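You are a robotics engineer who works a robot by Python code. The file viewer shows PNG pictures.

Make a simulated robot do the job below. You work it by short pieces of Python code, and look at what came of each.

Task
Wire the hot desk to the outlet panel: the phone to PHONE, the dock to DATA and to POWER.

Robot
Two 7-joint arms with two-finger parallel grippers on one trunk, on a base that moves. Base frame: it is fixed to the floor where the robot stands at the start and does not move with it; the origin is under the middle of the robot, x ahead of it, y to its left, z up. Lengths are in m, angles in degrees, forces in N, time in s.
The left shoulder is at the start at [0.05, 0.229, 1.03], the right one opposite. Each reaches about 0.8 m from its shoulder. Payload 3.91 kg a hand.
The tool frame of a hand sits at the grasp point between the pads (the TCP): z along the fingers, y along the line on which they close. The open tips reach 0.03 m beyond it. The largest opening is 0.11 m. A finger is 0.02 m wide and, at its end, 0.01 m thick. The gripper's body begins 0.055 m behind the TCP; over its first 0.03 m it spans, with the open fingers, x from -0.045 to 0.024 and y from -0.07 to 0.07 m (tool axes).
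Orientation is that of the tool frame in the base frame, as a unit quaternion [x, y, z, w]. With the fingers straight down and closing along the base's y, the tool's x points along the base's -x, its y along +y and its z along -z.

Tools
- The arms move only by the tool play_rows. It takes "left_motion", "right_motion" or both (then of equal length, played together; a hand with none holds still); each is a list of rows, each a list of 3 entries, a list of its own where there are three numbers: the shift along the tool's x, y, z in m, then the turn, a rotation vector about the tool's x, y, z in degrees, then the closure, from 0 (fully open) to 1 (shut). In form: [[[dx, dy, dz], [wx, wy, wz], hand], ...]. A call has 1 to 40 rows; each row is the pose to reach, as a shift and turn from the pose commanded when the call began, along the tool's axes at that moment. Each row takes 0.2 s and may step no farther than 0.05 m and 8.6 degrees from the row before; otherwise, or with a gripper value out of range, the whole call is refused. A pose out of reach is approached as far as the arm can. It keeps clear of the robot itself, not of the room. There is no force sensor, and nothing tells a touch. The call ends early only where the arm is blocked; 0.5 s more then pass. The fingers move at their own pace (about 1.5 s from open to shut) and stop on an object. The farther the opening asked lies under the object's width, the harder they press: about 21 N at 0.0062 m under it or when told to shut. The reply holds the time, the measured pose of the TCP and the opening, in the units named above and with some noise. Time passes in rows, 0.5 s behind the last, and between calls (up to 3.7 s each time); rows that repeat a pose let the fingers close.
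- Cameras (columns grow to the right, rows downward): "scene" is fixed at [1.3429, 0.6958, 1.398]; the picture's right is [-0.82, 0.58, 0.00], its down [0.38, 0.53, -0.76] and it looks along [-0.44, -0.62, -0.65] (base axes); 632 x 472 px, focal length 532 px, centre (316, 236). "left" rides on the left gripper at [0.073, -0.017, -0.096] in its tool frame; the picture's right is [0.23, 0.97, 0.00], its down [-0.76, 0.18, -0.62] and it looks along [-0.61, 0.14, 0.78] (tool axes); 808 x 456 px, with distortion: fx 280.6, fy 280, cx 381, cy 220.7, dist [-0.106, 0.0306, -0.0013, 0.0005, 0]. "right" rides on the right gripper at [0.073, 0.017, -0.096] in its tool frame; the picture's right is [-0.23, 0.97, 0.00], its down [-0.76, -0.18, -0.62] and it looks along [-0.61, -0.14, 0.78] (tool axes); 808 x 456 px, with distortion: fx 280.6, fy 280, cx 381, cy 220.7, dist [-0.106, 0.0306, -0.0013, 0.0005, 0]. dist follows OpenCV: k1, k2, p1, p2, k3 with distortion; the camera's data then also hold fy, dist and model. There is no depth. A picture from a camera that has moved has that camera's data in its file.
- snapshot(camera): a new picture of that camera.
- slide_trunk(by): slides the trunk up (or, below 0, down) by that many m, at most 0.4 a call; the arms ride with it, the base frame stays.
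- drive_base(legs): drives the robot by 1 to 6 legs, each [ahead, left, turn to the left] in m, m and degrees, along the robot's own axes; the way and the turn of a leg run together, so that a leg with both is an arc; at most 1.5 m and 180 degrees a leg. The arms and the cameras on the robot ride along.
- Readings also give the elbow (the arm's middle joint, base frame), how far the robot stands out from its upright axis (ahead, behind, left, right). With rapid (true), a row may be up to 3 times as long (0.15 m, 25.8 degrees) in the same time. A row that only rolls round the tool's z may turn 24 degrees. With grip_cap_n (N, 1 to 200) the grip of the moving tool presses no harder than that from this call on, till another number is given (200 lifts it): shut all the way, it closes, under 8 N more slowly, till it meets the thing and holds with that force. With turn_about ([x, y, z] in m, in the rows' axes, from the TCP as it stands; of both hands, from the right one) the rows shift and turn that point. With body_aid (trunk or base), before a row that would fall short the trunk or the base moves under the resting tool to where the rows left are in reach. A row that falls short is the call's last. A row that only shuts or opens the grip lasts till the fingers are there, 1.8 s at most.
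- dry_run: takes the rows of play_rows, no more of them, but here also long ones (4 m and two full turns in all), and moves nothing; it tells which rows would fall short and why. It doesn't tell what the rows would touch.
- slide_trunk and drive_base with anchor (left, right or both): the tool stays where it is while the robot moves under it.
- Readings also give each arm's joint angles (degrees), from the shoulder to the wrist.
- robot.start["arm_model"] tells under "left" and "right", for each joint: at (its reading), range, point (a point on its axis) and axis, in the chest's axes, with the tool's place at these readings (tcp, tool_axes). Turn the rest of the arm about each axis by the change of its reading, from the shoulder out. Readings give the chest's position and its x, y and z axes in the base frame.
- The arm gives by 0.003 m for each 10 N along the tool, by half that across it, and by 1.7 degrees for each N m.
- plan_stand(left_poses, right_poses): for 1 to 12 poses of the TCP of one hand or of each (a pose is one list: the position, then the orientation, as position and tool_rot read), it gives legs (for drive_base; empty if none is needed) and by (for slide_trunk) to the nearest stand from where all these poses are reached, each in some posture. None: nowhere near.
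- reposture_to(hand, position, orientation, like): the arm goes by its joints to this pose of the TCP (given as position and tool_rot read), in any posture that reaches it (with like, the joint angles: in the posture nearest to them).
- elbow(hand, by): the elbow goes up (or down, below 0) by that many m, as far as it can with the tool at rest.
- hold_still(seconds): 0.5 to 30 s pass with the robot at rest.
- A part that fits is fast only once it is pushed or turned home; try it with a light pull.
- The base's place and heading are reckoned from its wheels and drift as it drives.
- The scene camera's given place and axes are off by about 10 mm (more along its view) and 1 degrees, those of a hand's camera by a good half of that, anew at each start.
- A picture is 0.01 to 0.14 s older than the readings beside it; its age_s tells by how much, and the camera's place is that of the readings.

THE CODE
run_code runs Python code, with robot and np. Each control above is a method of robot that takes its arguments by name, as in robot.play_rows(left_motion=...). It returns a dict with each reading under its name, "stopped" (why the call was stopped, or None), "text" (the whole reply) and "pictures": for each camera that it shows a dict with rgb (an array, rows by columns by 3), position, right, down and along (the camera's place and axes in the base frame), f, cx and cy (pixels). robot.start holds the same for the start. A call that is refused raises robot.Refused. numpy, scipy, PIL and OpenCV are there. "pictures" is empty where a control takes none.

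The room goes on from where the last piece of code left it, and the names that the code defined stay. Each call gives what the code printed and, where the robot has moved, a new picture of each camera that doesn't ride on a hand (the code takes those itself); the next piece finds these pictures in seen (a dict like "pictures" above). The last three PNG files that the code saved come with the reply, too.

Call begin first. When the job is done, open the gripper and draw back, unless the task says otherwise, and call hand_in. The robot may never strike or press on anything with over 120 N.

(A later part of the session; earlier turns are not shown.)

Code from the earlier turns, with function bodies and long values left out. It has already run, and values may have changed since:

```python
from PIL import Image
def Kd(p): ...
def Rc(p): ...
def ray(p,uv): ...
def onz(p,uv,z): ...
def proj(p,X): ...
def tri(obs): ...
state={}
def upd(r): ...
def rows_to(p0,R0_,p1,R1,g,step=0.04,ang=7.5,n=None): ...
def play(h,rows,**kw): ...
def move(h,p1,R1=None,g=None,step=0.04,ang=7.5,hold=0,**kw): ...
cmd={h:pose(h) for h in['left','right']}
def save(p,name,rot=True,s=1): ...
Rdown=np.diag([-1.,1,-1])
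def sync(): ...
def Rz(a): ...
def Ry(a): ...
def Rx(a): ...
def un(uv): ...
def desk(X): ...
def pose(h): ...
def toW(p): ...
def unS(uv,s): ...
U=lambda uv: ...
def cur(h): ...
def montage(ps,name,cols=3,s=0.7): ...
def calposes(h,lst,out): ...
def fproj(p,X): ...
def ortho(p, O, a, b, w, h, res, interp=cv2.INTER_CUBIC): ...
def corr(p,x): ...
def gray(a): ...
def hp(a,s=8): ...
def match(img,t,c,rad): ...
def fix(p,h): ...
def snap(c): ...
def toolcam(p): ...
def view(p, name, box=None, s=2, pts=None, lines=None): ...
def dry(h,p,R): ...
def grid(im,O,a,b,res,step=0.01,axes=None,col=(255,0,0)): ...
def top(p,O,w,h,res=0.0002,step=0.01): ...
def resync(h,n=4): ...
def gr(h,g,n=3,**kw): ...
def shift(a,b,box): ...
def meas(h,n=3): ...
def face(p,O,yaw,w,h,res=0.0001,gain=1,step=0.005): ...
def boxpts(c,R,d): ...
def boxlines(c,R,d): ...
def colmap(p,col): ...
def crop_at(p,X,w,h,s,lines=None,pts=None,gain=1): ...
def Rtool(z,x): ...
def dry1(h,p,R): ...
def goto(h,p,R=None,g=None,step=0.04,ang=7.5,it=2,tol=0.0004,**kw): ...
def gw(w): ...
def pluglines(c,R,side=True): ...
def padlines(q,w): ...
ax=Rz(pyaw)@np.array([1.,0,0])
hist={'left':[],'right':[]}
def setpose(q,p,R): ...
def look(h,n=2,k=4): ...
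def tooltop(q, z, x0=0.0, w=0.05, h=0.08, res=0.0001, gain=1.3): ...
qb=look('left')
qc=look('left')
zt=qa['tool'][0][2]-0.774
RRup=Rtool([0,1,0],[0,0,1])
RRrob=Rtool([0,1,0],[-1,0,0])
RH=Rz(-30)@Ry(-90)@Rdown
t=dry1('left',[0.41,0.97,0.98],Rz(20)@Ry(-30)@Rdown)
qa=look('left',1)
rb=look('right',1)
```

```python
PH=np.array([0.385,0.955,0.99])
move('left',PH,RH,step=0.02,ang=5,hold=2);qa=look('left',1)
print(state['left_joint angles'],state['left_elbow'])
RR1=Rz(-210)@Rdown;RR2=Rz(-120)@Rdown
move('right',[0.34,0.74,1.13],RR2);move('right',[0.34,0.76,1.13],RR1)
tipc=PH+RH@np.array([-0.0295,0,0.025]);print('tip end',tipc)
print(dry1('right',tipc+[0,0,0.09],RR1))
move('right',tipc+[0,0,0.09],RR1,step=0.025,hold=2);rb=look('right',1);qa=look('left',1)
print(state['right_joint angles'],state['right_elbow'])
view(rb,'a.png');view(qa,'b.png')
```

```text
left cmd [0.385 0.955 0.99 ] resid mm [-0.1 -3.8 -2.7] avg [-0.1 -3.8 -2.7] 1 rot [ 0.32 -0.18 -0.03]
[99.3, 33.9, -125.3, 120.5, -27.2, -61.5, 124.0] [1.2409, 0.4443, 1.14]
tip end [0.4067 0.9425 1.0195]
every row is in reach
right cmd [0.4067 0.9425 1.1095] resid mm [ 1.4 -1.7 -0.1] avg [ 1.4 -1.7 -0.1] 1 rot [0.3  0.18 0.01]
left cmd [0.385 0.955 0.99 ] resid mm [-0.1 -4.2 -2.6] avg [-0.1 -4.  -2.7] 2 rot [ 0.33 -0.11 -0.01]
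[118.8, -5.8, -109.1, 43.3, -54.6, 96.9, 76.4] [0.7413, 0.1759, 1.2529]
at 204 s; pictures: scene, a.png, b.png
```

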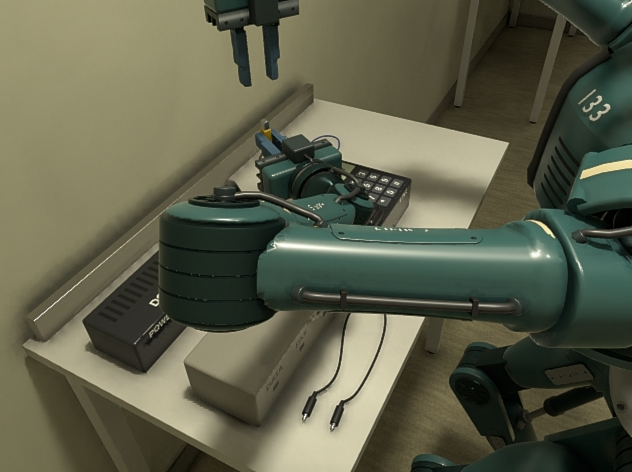

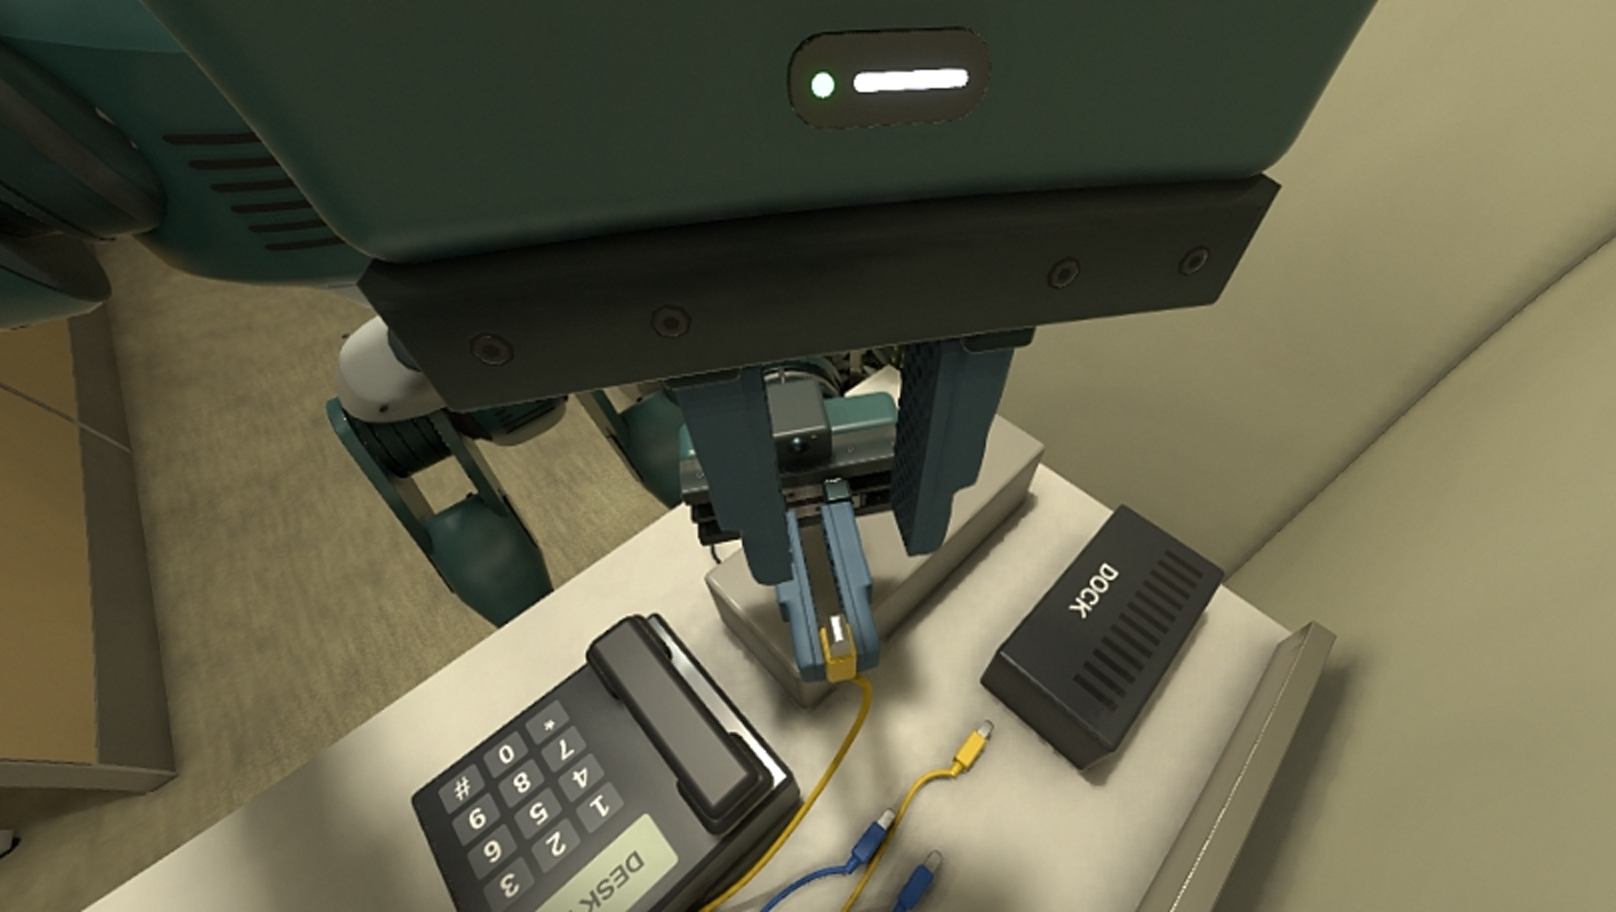

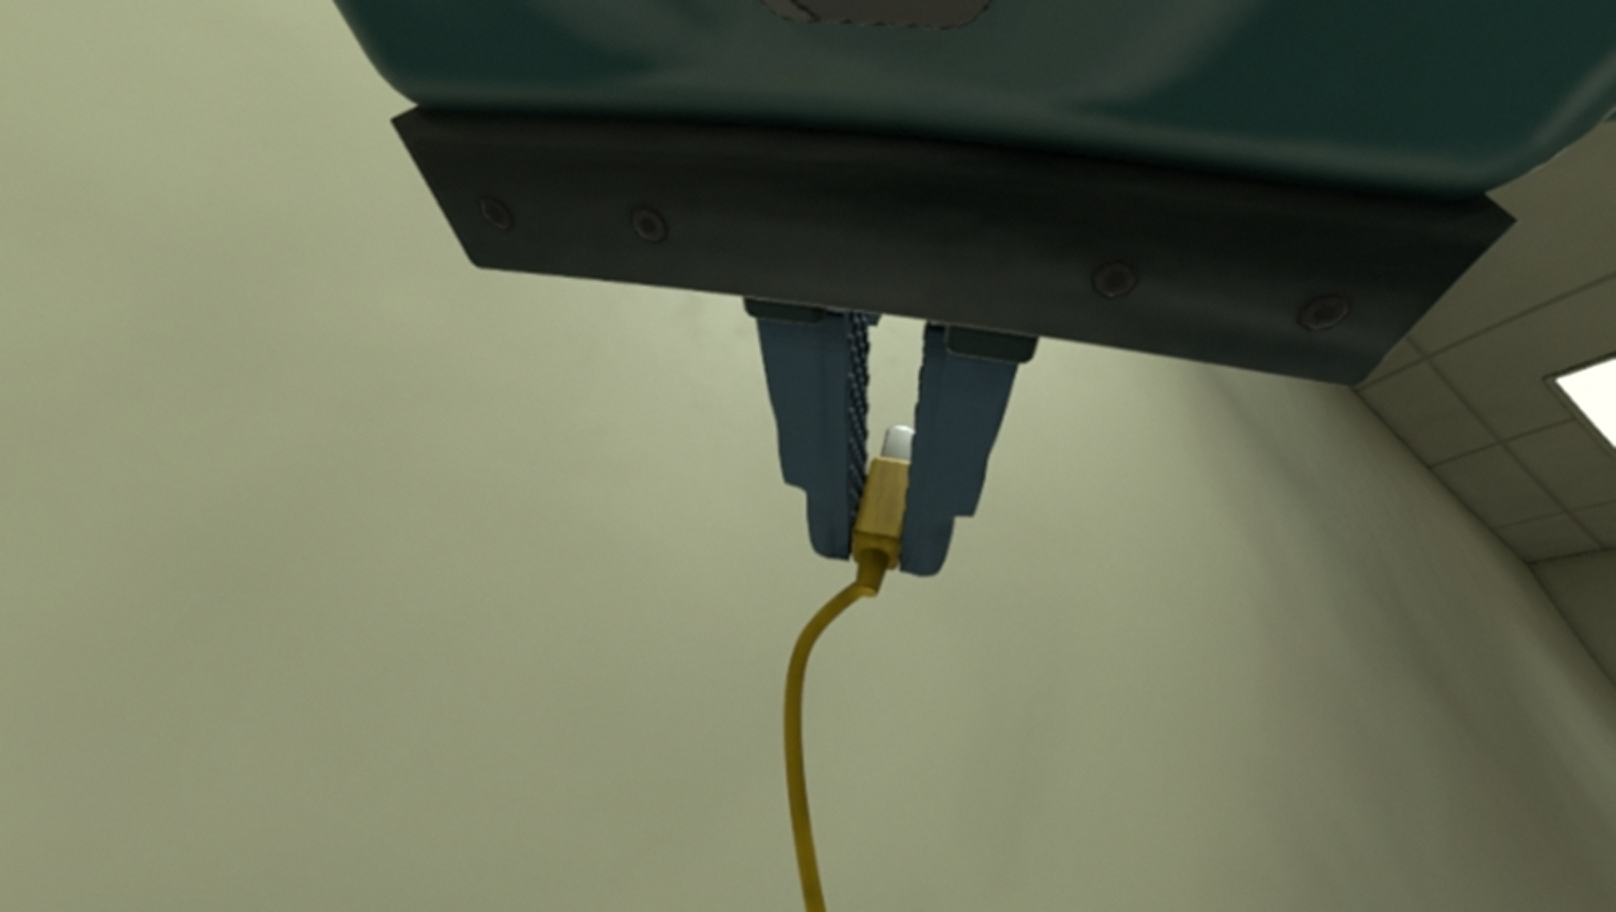

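```python
BODY=(0.026,0.011,0.014)
RPL=np.array([[-1,0,0],[0,1,0],[0,0,-1.]])  # plug axes in the left tool frame
cl=np.array([-0.0038,0,0.025])
def plugW(q,cl): 
    p,R=q['tool'];return p+R@cl,R@RPL
c,Rp=plugW(qa,cl);tipc=c+Rp@[0.026,0,0];print(tipc)
res_r=hist['right'][-1][0]
move('right',tipc+[0,0,0.042]-res_r,RR1,step=0.015,hold=2);rb=look('right',2);qa=look('left',2)
c,Rp=plugW(qa,cl)
Image.fromarray(np.vstack([np.hstack([crop_at(q,c+Rp@[0.01,0,0],110,110,7),crop_at(q,c+Rp@[0.01,0,0],110,110,7,pluglines(c,Rp)+padlines(qa,0.011))]) for q in(rb,qa)])).save('a.png')
```

```text
[0.4065 0.9383 1.0171]
right cmd [0.4051 0.94   1.0592] resid mm [ 0.4 -0.6 -0.6] avg [ 0.9 -1.2 -0.4] 2 rot [ 0.31  0.15 -0.11]
left cmd [0.385 0.955 0.99 ] resid mm [-0.  -3.8 -2.6] avg [-0.1 -3.9 -2.6] 3 rot [ 0.3  -0.11  0.01]
at 206 s; pictures: scene, a.png
```

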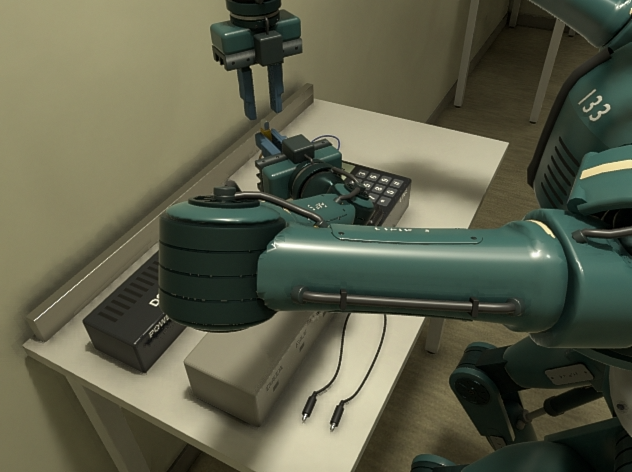

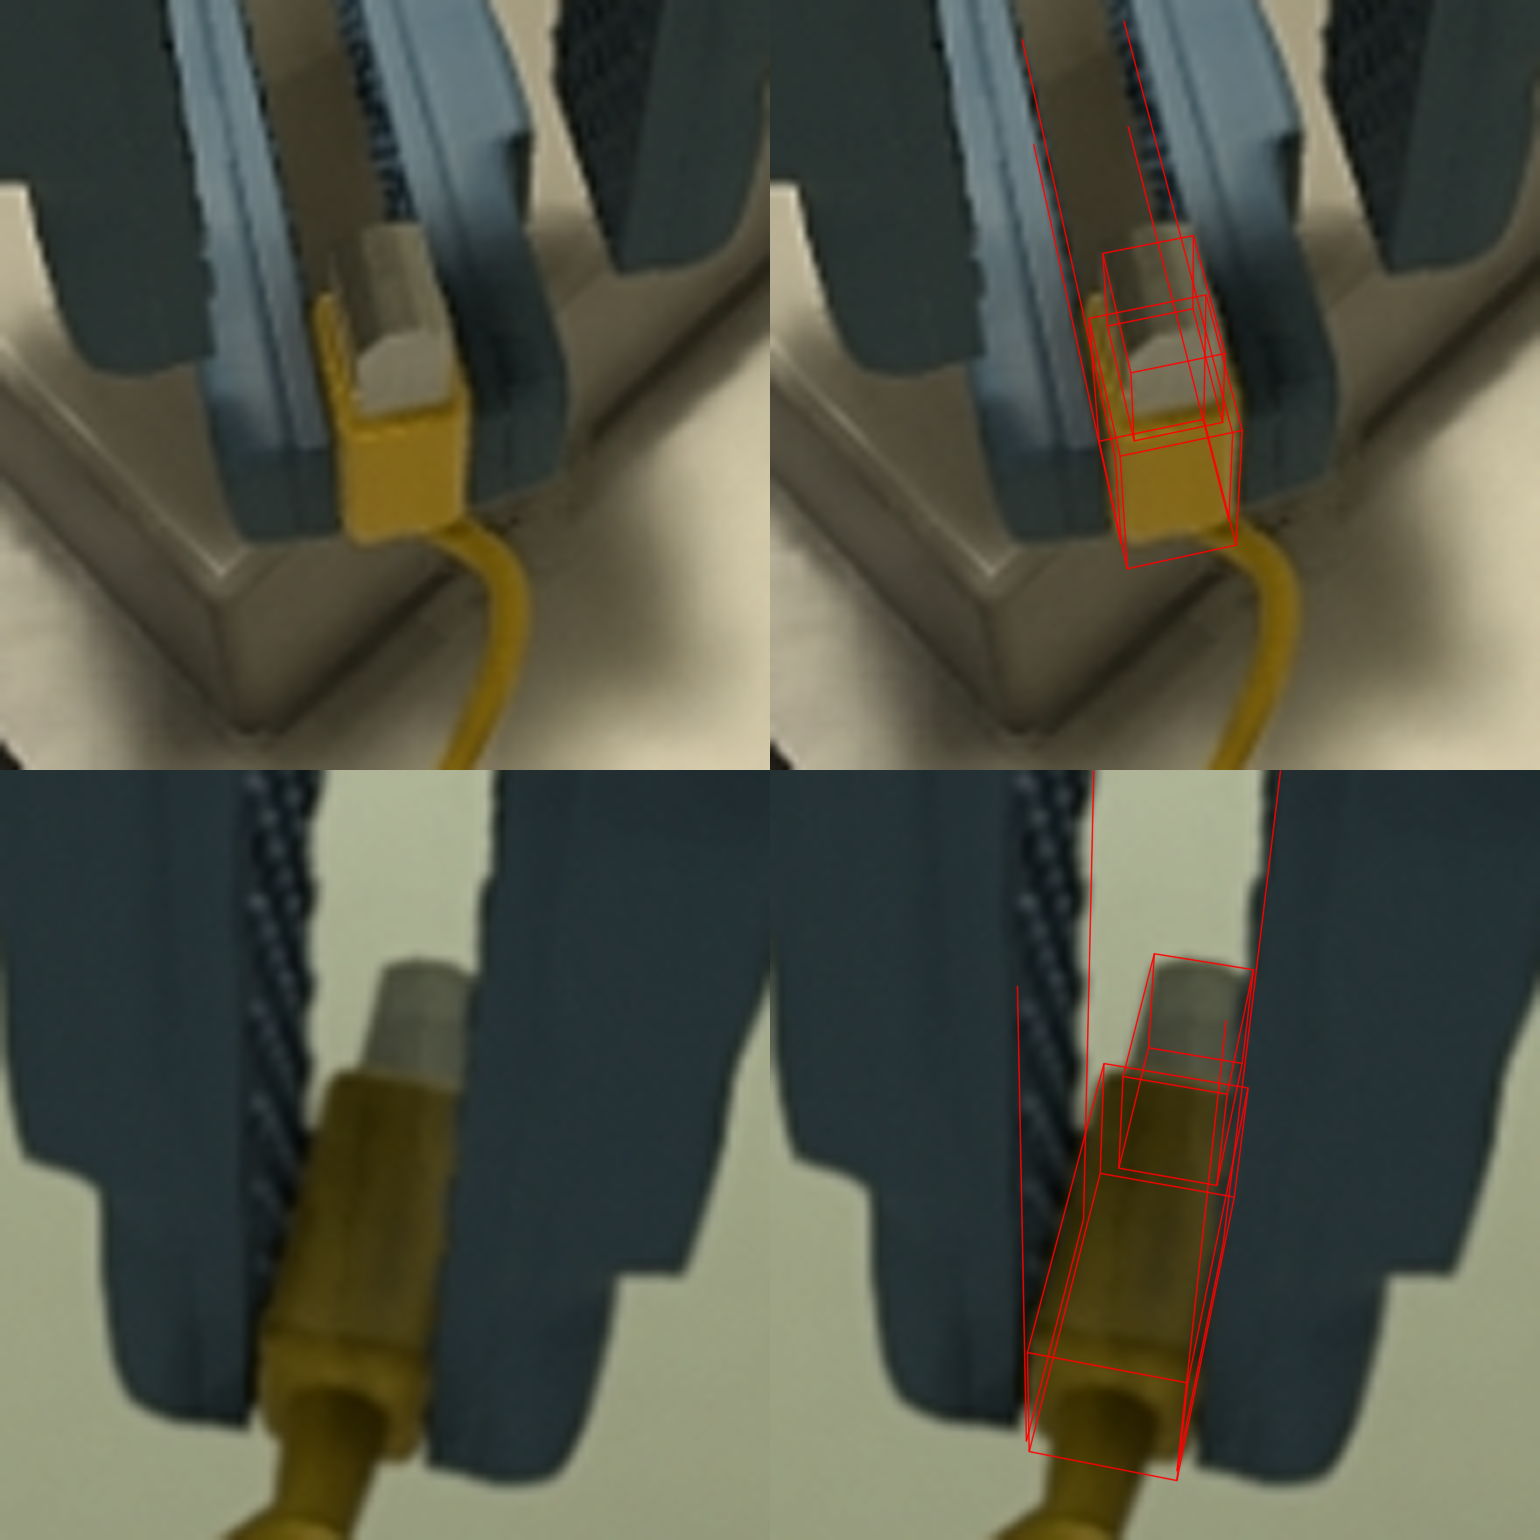

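```python
cl=np.array([-0.0026,0,0.023])
c,Rp=plugW(qa,cl);tipc=c+Rp@[0.026,0,0];print(tipc)
res_r=np.mean([e[0] for e in hist['right'][-2:]],0)
move('right',tipc+[0,0,0.0185]-res_r,RR1,g=gw(0.02),step=0.008,hold=2);rb=look('right',2);qa=look('left',2)
c,Rp=plugW(qa,cl)
def pair(qs,c,Rp,extra=[],side=True,name='a.png'):
    Image.fromarray(np.vstack([np.hstack([crop_at(q,c+Rp@[0.01,0,0],110,110,7,gain=1.3),crop_at(q,c+Rp@[0.01,0,0],110,110,7,pluglines(c,Rp,side)+extra,gain=1.3)]) for q in qs])).save(name)
pair((rb,qa),c,Rp,padlines(rb,0.02));print(state['right_grip_width'])
```

```text
[0.4048 0.9394 1.0159]
right cmd [0.4039 0.9406 1.0348] resid mm [ 1.6 -0.4 -2.5] avg [ 1.  -0.5 -1.6] 2 rot [ 0.28  0.15 -0.1 ]
left cmd [0.385 0.955 0.99 ] resid mm [ 0.  -4.  -2.6] avg [-0.1 -4.  -2.6] 3 rot [ 0.31 -0.11  0.  ]
0.0202
at 207 s; pictures: scene, a.png
```

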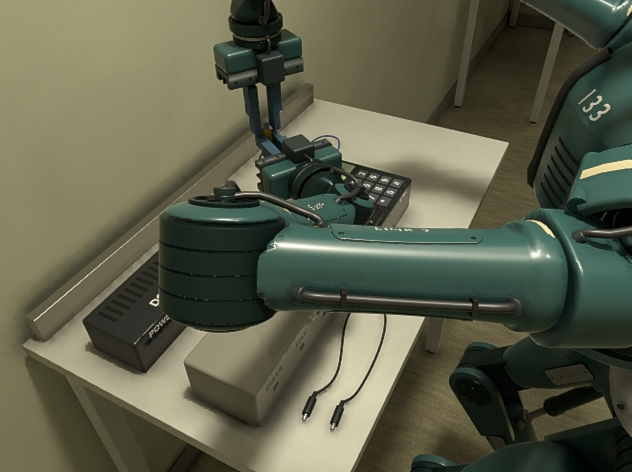

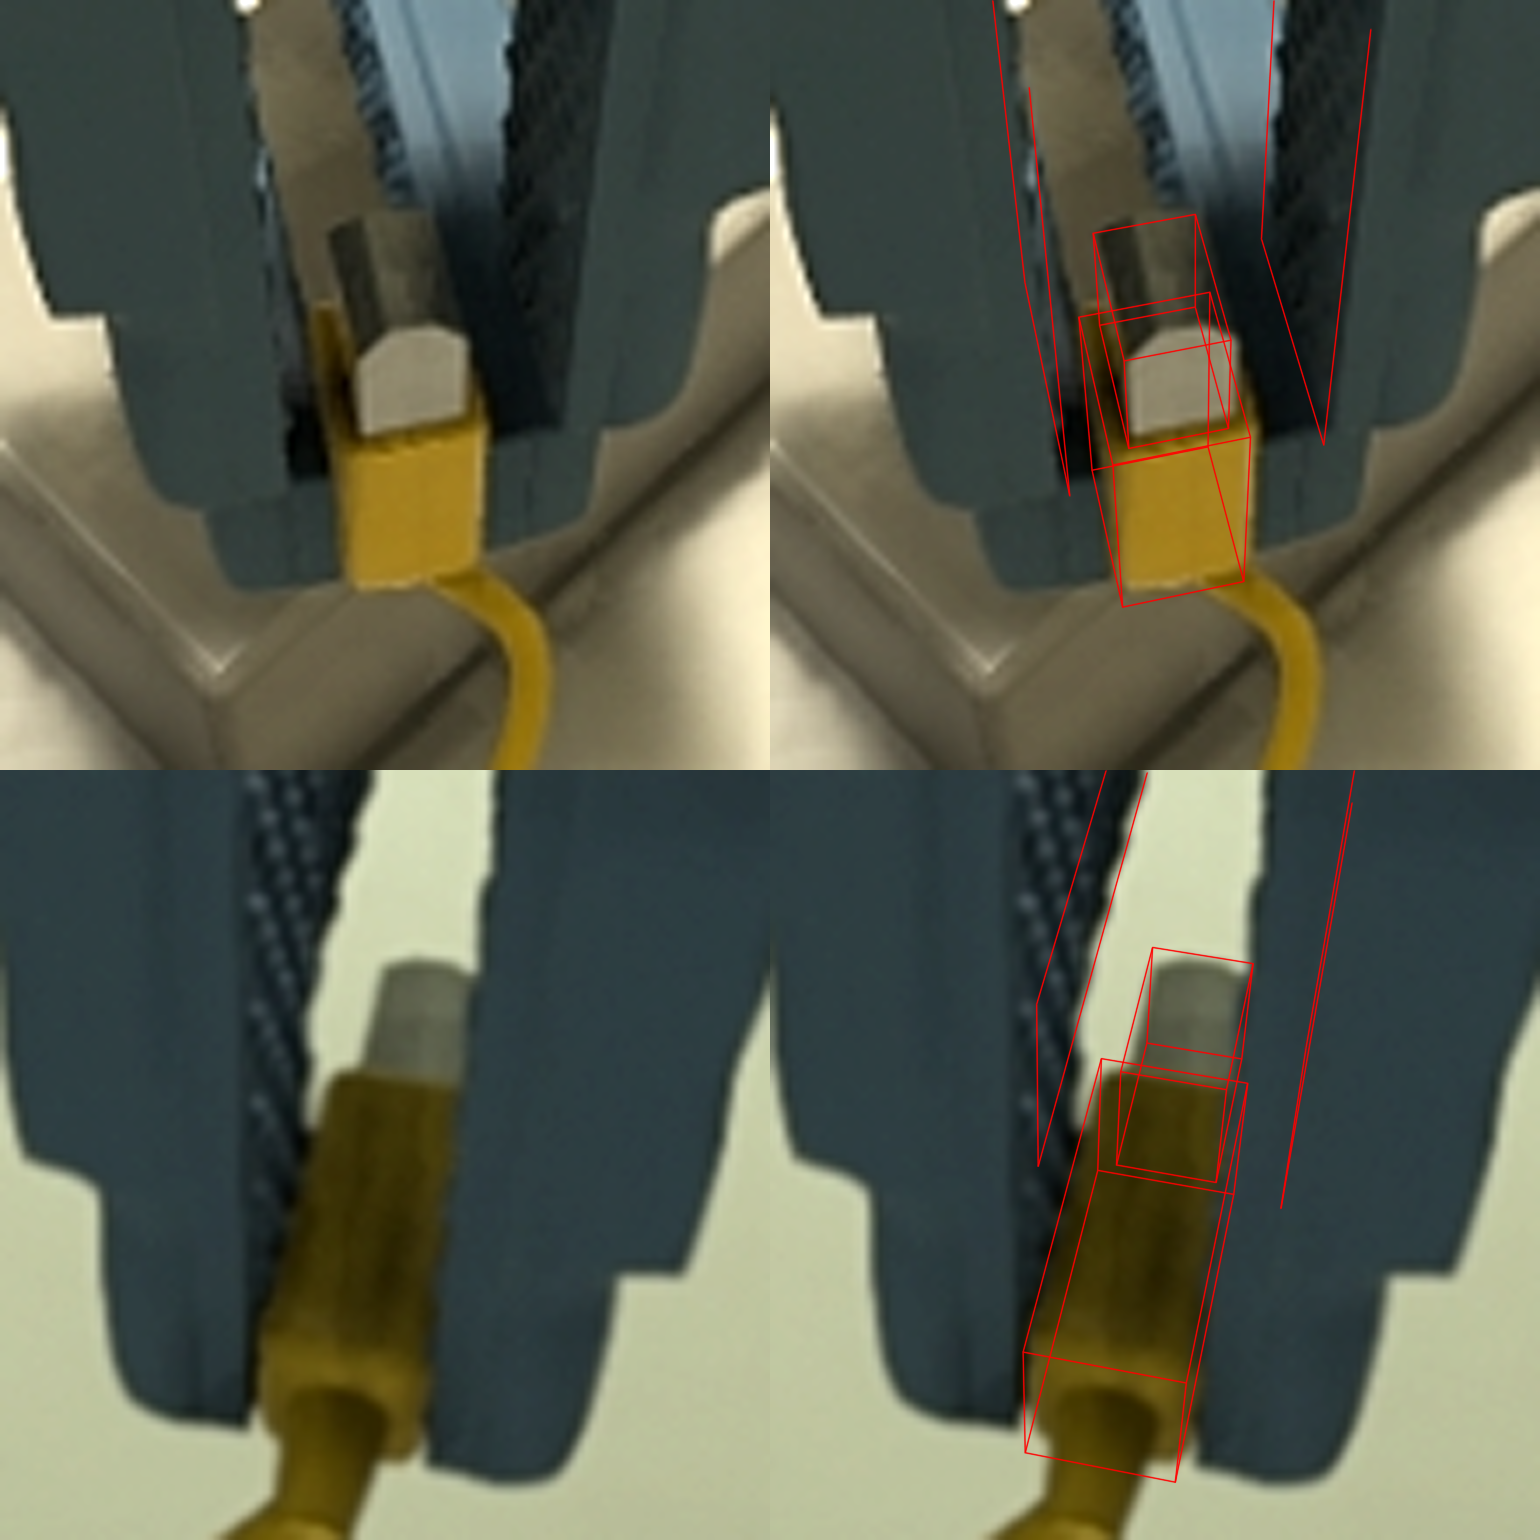

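```python
p,R=rb['tool'];rel=R.T@(c+Rp@[0.013,0,0]-p);print('body front in right tool',rel)
d=R@np.array([rel[0],rel[1]-0.0005,rel[2]-0.0312])
print(d)
move('right',cmd['right'][0]+d,hold=2)
gr('right',1,3)
r1=look('right',1);l1=look('left',1)
pair((r1,l1),c,Rp,[])
```

```text
body front in right tool [0.0004 0.0007 0.0303]
[ 0.0003 -0.0004  0.0009]
width 0.0111
right cmd [0.4041 0.9402 1.0357] resid mm [ 0.9 -1.6 -2.7] avg [ 1.  -0.9 -2. ] 3 rot [ 0.28  0.12 -0.15]
left cmd [0.385 0.955 0.99 ] resid mm [-0.1 -3.9 -2.6] avg [-0.1 -4.  -2.6] 3 rot [ 0.32 -0.1  -0.02]
at 209 s; pictures: scene, a.png
```

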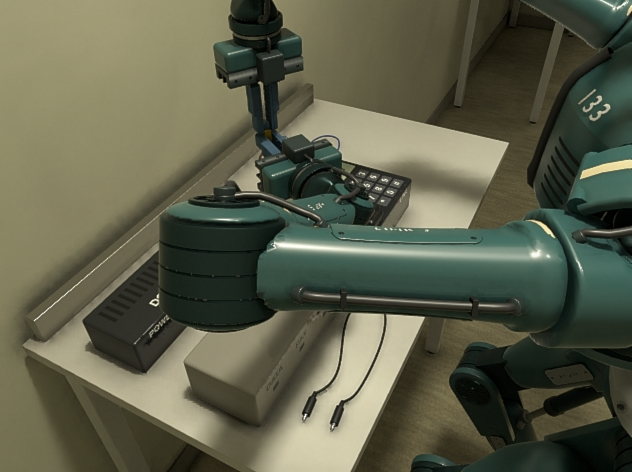

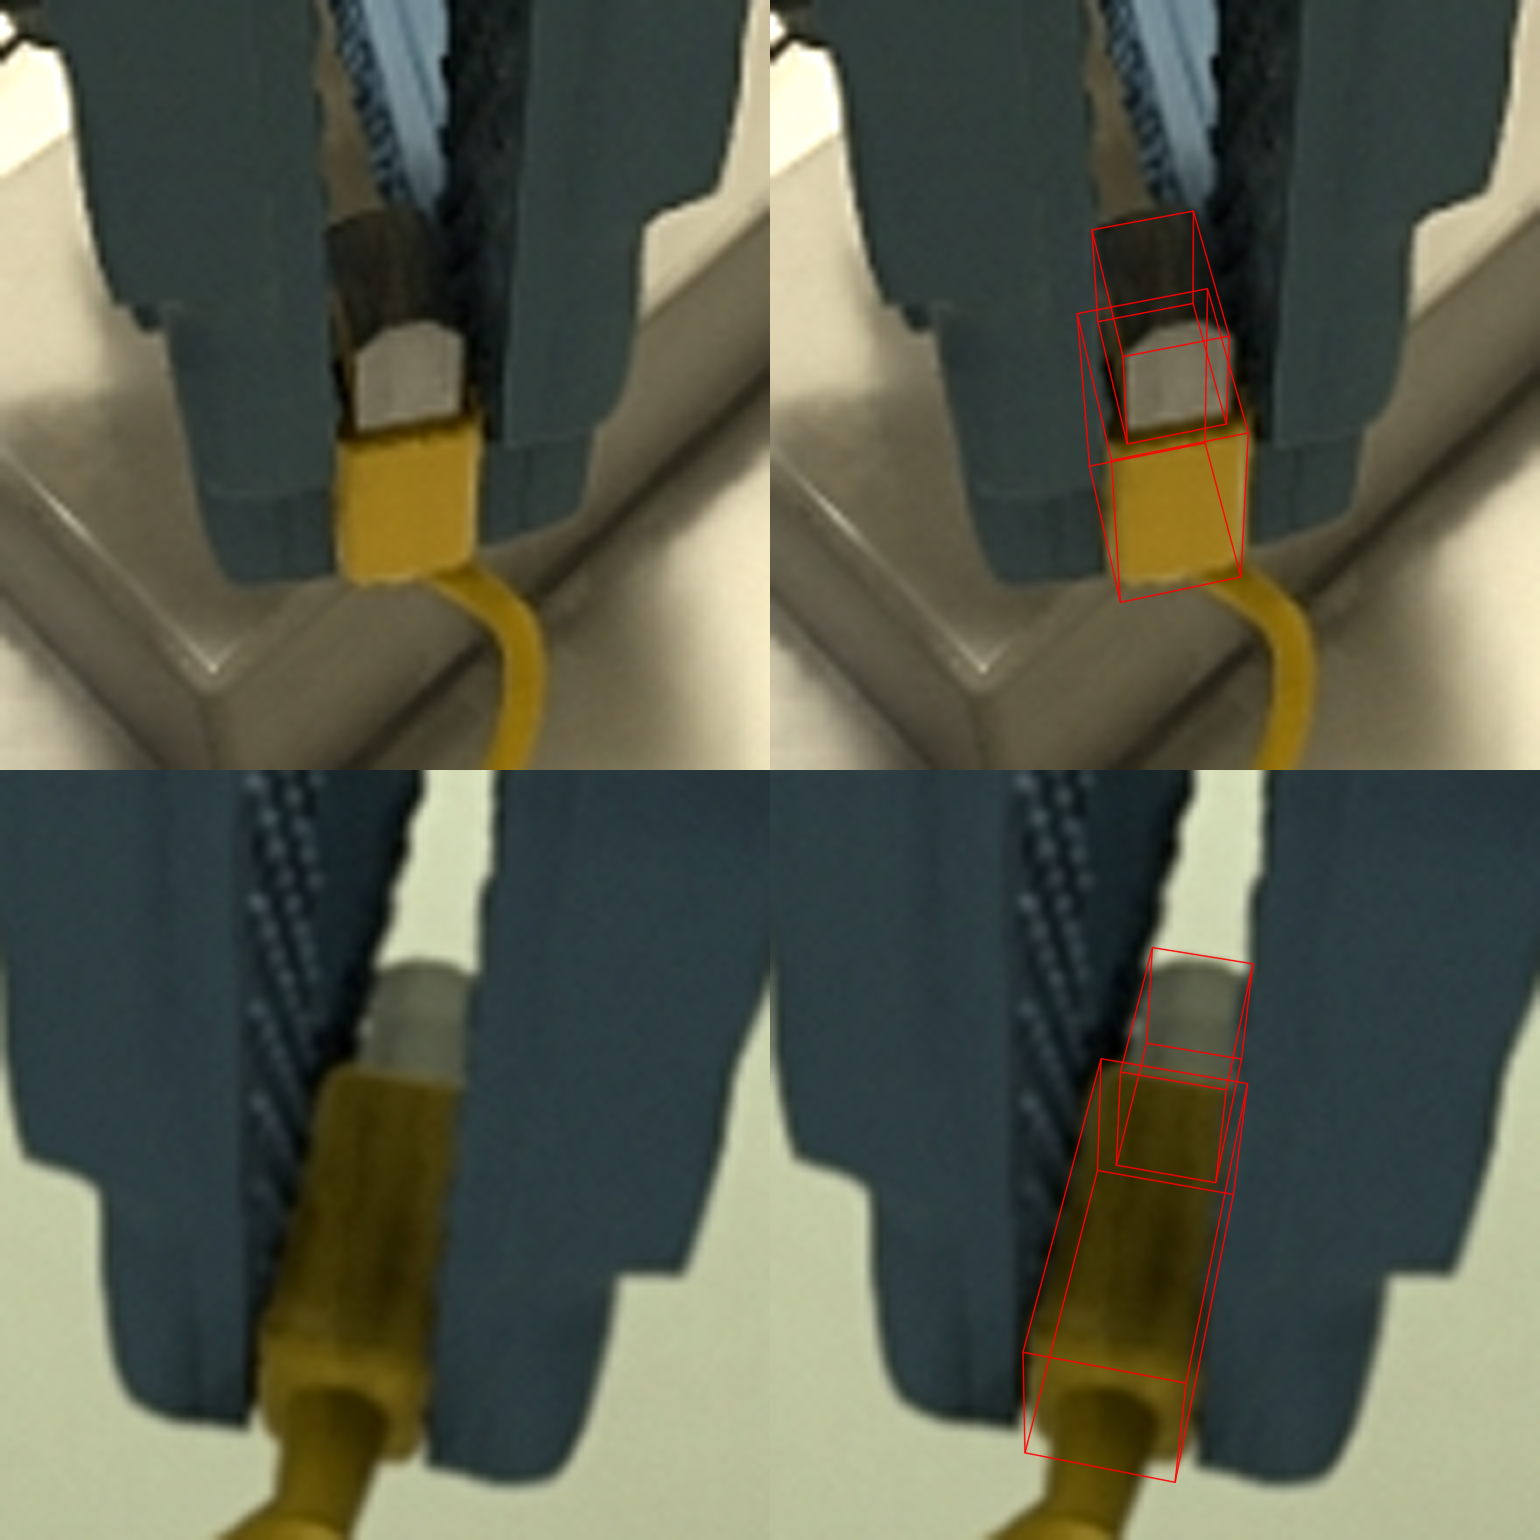

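```python
gr('right',gw(0.02),2)
move('right',cmd['right'][0]+[0,0,0.002],hold=2)
gr('right',1,3)
r1=look('right',1);l1=look('left',1)
pair((r1,l1),c,Rp,[])
```

```text
width 0.02
width 0.0071
right cmd [0.4041 0.9402 1.0377] resid mm [ 0.2 -1.4 -0.9] avg [ 0.8 -1.  -1.7] 4 rot [ 0.3   0.11 -0.07]
left cmd [0.385 0.955 0.99 ] resid mm [-0.  -4.  -2.7] avg [-0.1 -4.  -2.7] 3 rot [ 0.31 -0.07 -0.02]
at 211 s; pictures: scene, a.png
```

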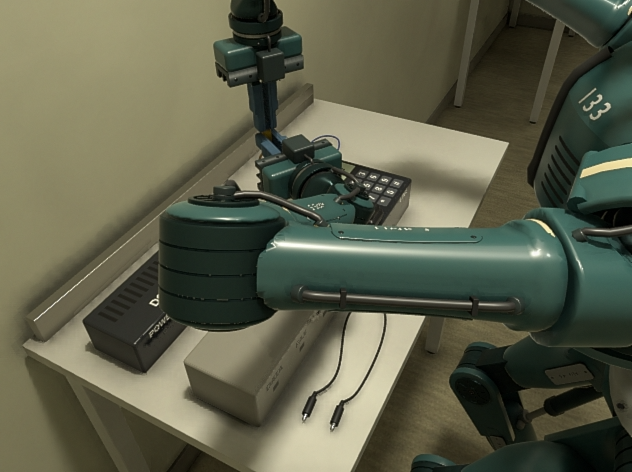

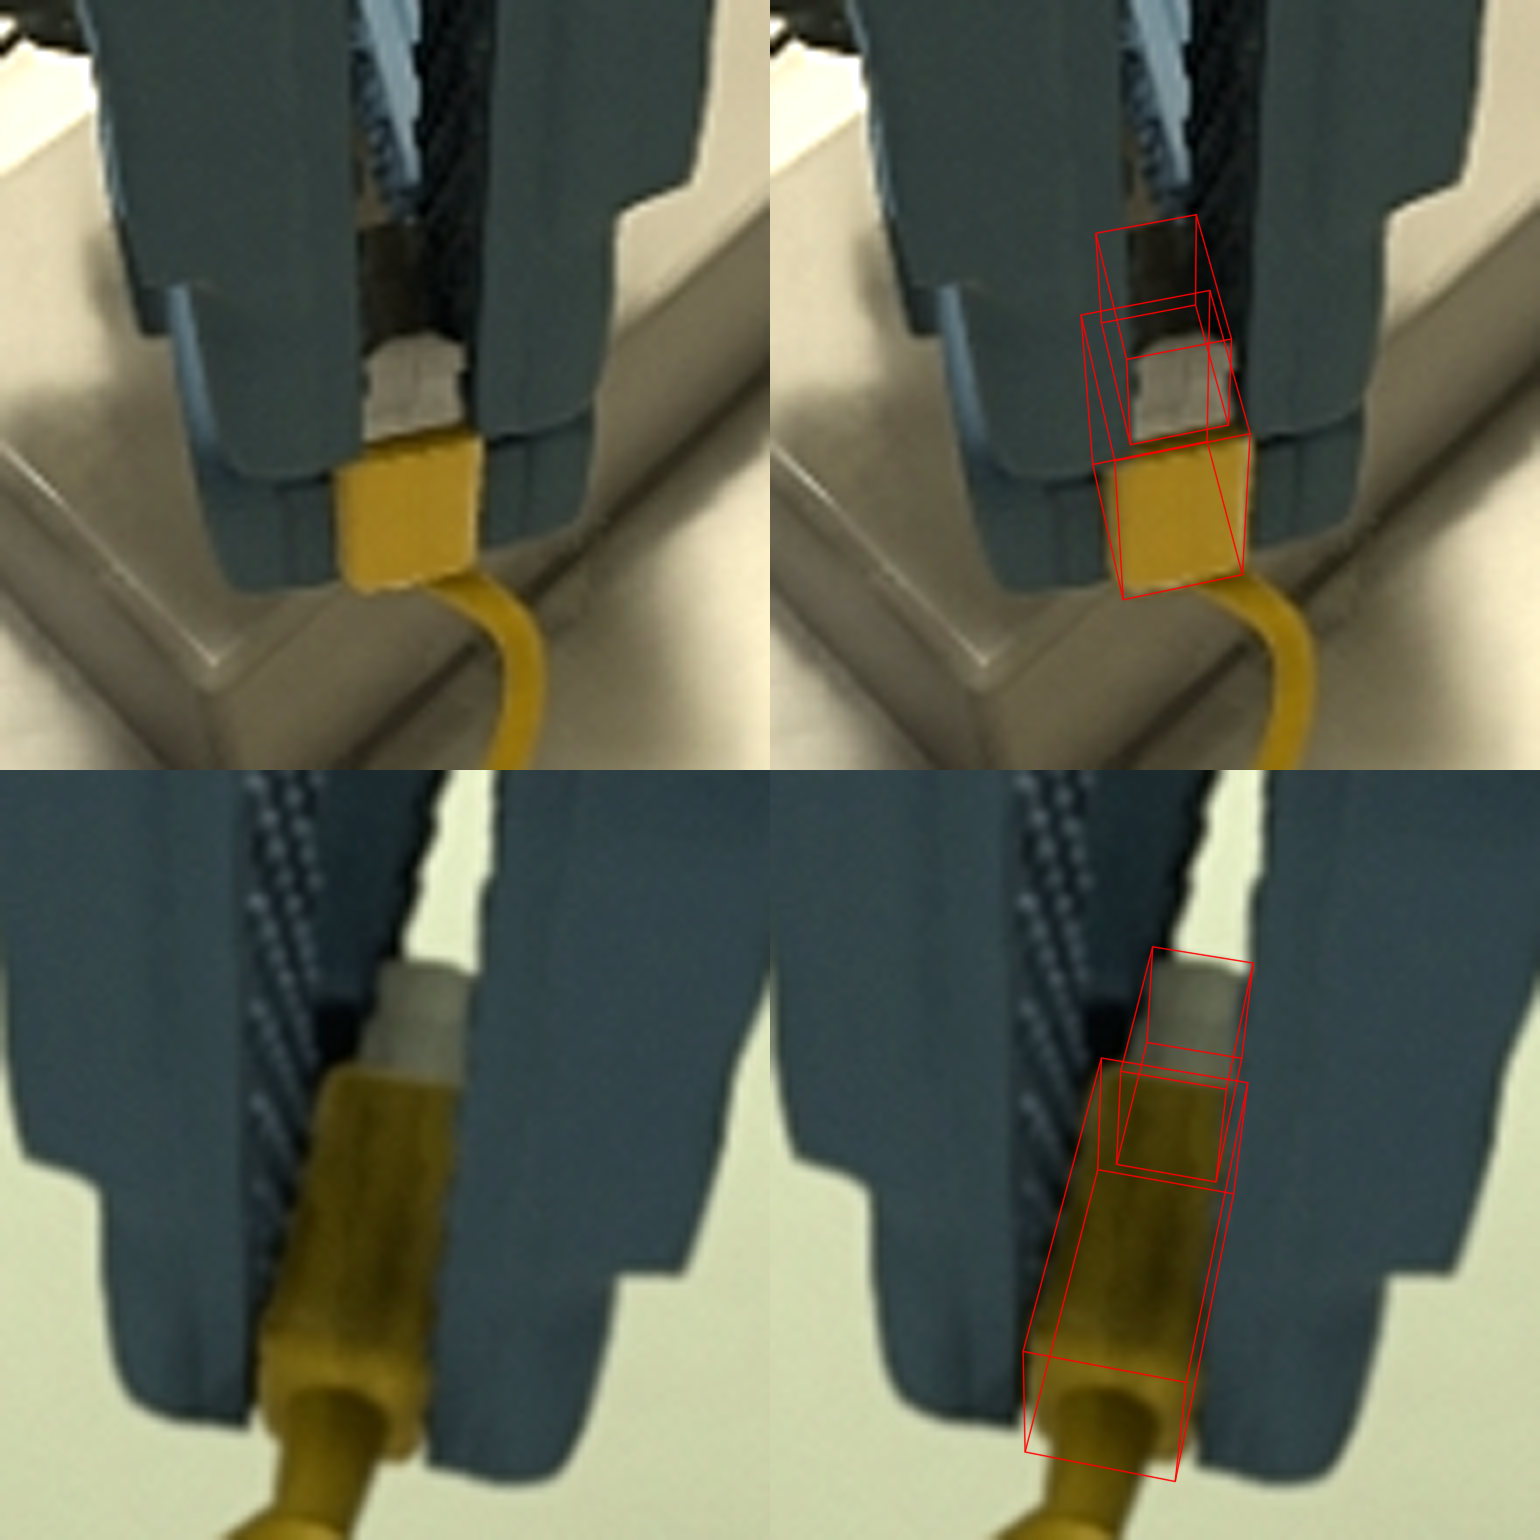

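```python
HO_R=cmd['right'][0]-cmd['left'][0];print(HO_R)
gr('left',gw(0.032),3)
r2=look('right',1);l2=look('left',1)
move('right',cmd['right'][0],RR2,ang=7.5,hold=3)
r3=look('right',2);l3=look('left',2)
print(state['right_grip_width'])
def pair2(items,name='a.png',s=6):
    Image.fromarray(np.vstack([np.hstack([crop_at(q,c+Rp@[0.01,0,0],110,110,s,gain=1.3),crop_at(q,c+Rp@[0.01,0,0],110,110,s,pluglines(c,Rp,side),gain=1.3)]) for q,side in items])).save(name)
pair2([(l2,True),(l3,False),(r3,False)])
```

```text
[ 0.0191 -0.0148  0.0477]
width 0.0322
right cmd [0.4041 0.9402 1.0377] resid mm [ 0.2 -1.5 -1.1] avg [ 0.7 -1.2 -1.8] 4 rot [ 0.26  0.13 -0.08]
left cmd [0.385 0.955 0.99 ] resid mm [ 0.  -3.9 -2.8] avg [-0.1 -4.  -2.7] 3 rot [ 0.31 -0.07 -0.01]
right cmd [0.4041 0.9402 1.0377] resid mm [ 0.8  0.8 -0.7] avg [ 0.8  0.8 -0.7] 1 rot [ 0.13  0.36 -0.1 ]
left cmd [0.385 0.955 0.99 ] resid mm [-0.  -4.  -2.8] avg [-0.1 -4.  -2.7] 3 rot [ 0.31 -0.07 -0.02]
0.0071
at 216 s; pictures: scene, a.png
```

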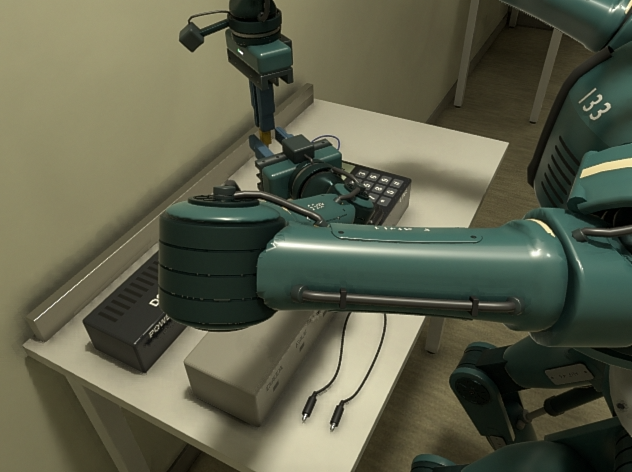

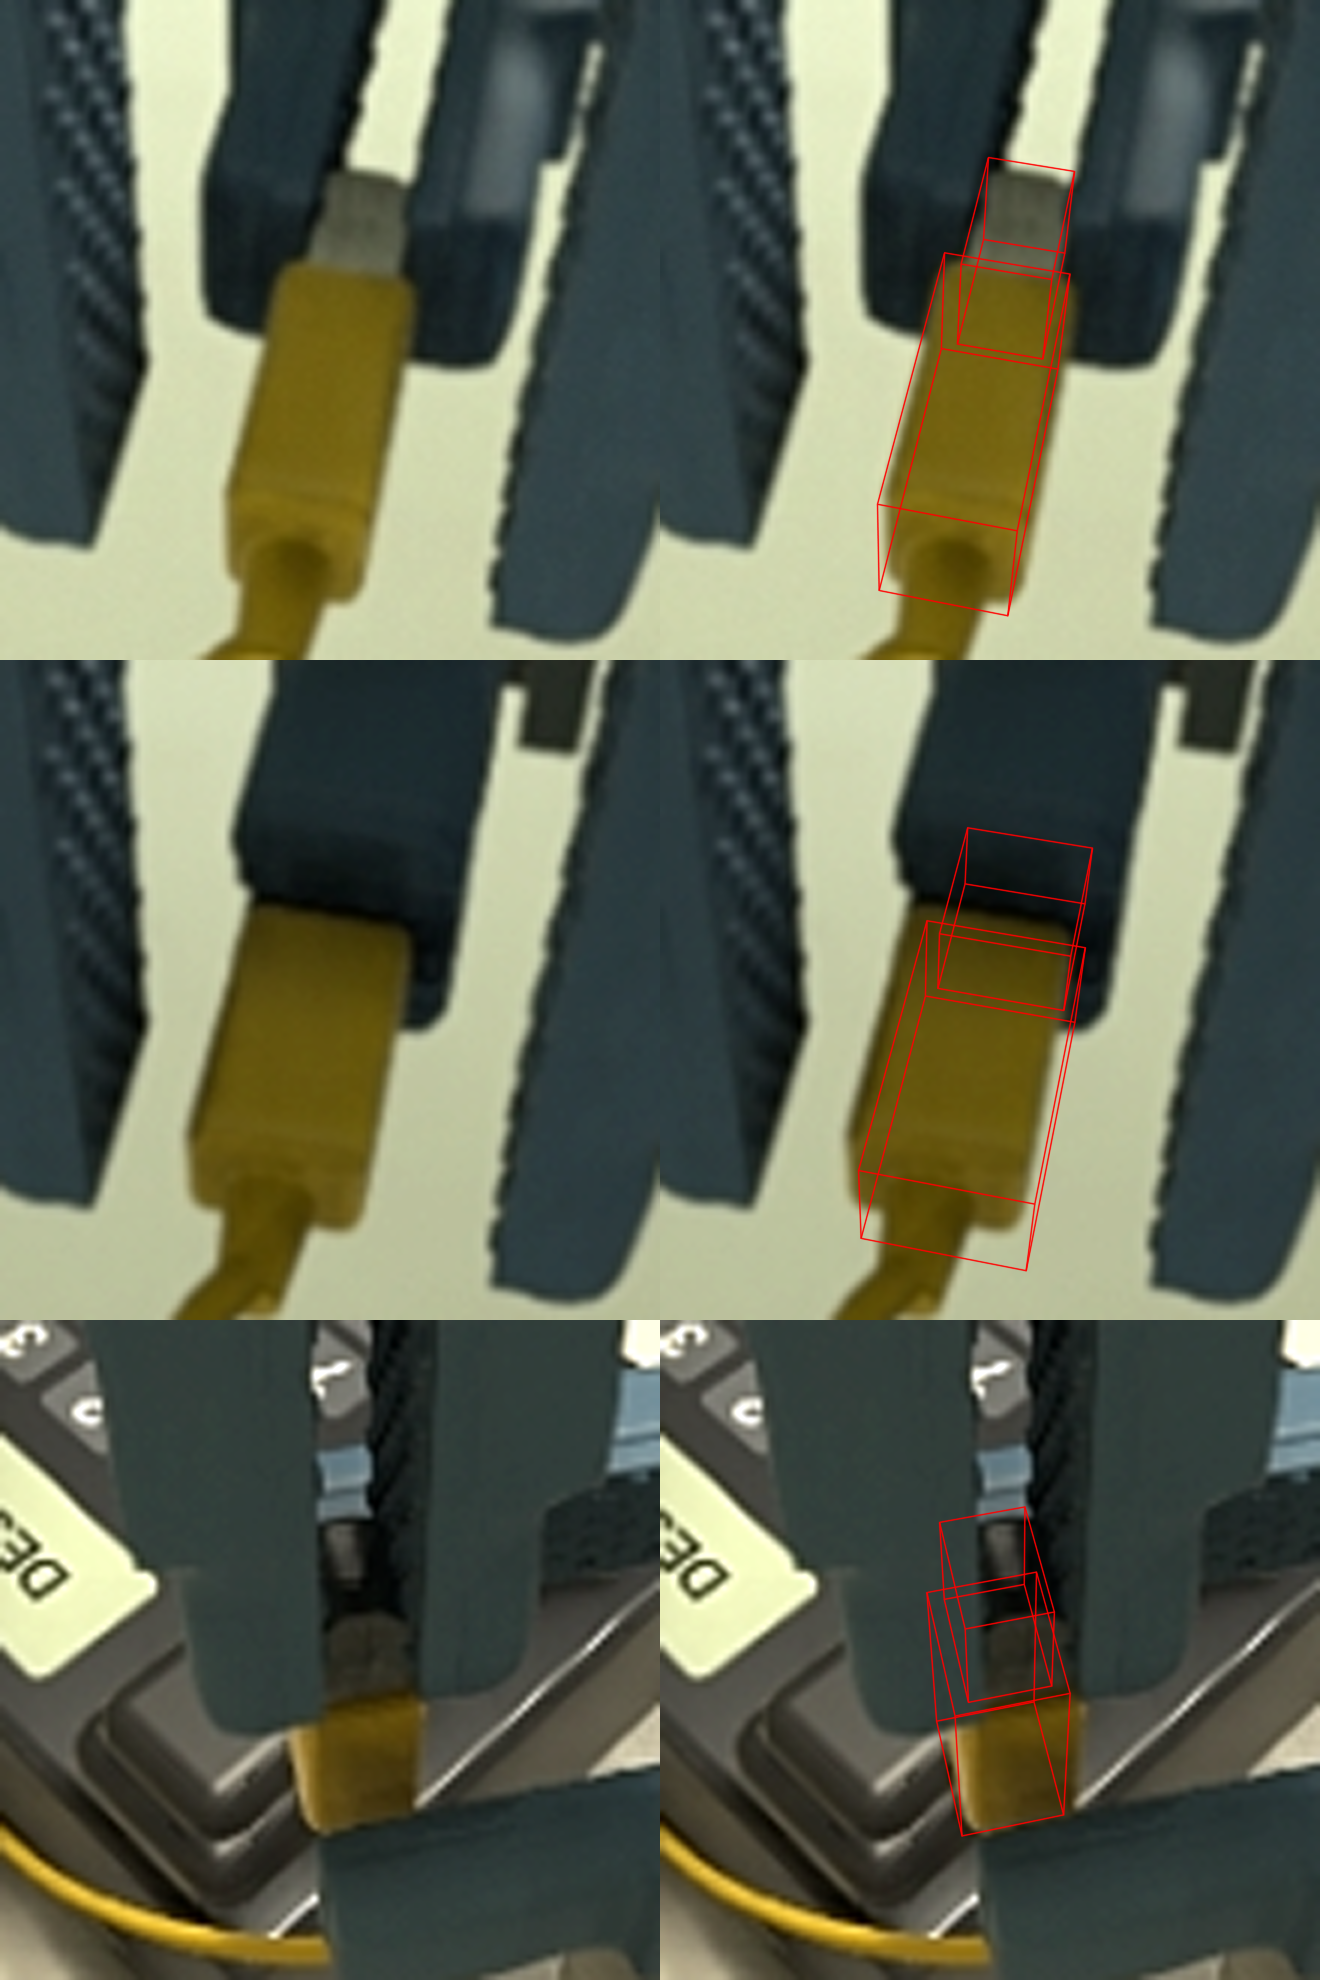

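```python
BODY=(0.026,0.011,0.0135)
move('right',cmd['right'][0]+RH@np.array([-0.0008,-0.0009,0.0003]),hold=2)
l4=look('left',2)
gr('left',1,3)
l5=look('left',2)
cl=np.array([-0.0037,0,0.0217]);c,Rp=plugW(l5,cl)
r5=look('right',2)
pair2([(l4,False),(l5,False),(r5,False)])
```

```text
left cmd [0.385 0.955 0.99 ] resid mm [-0.  -4.  -2.8] avg [-0.1 -4.  -2.7] 3 rot [ 0.31 -0.07 -0.02]
width 0.0143
left cmd [0.385 0.955 0.99 ] resid mm [ 0.6 -3.4 -2.4] avg [ 0.1 -3.8 -2.6] 4 rot [0.34 0.05 0.01]
right cmd [0.4039 0.9393 1.0385] resid mm [ 1.1  0.9 -1.3] avg [ 0.9  0.8 -1. ] 2 rot [ 0.05  0.43 -0.25]
at 218 s; pictures: scene, a.png
```

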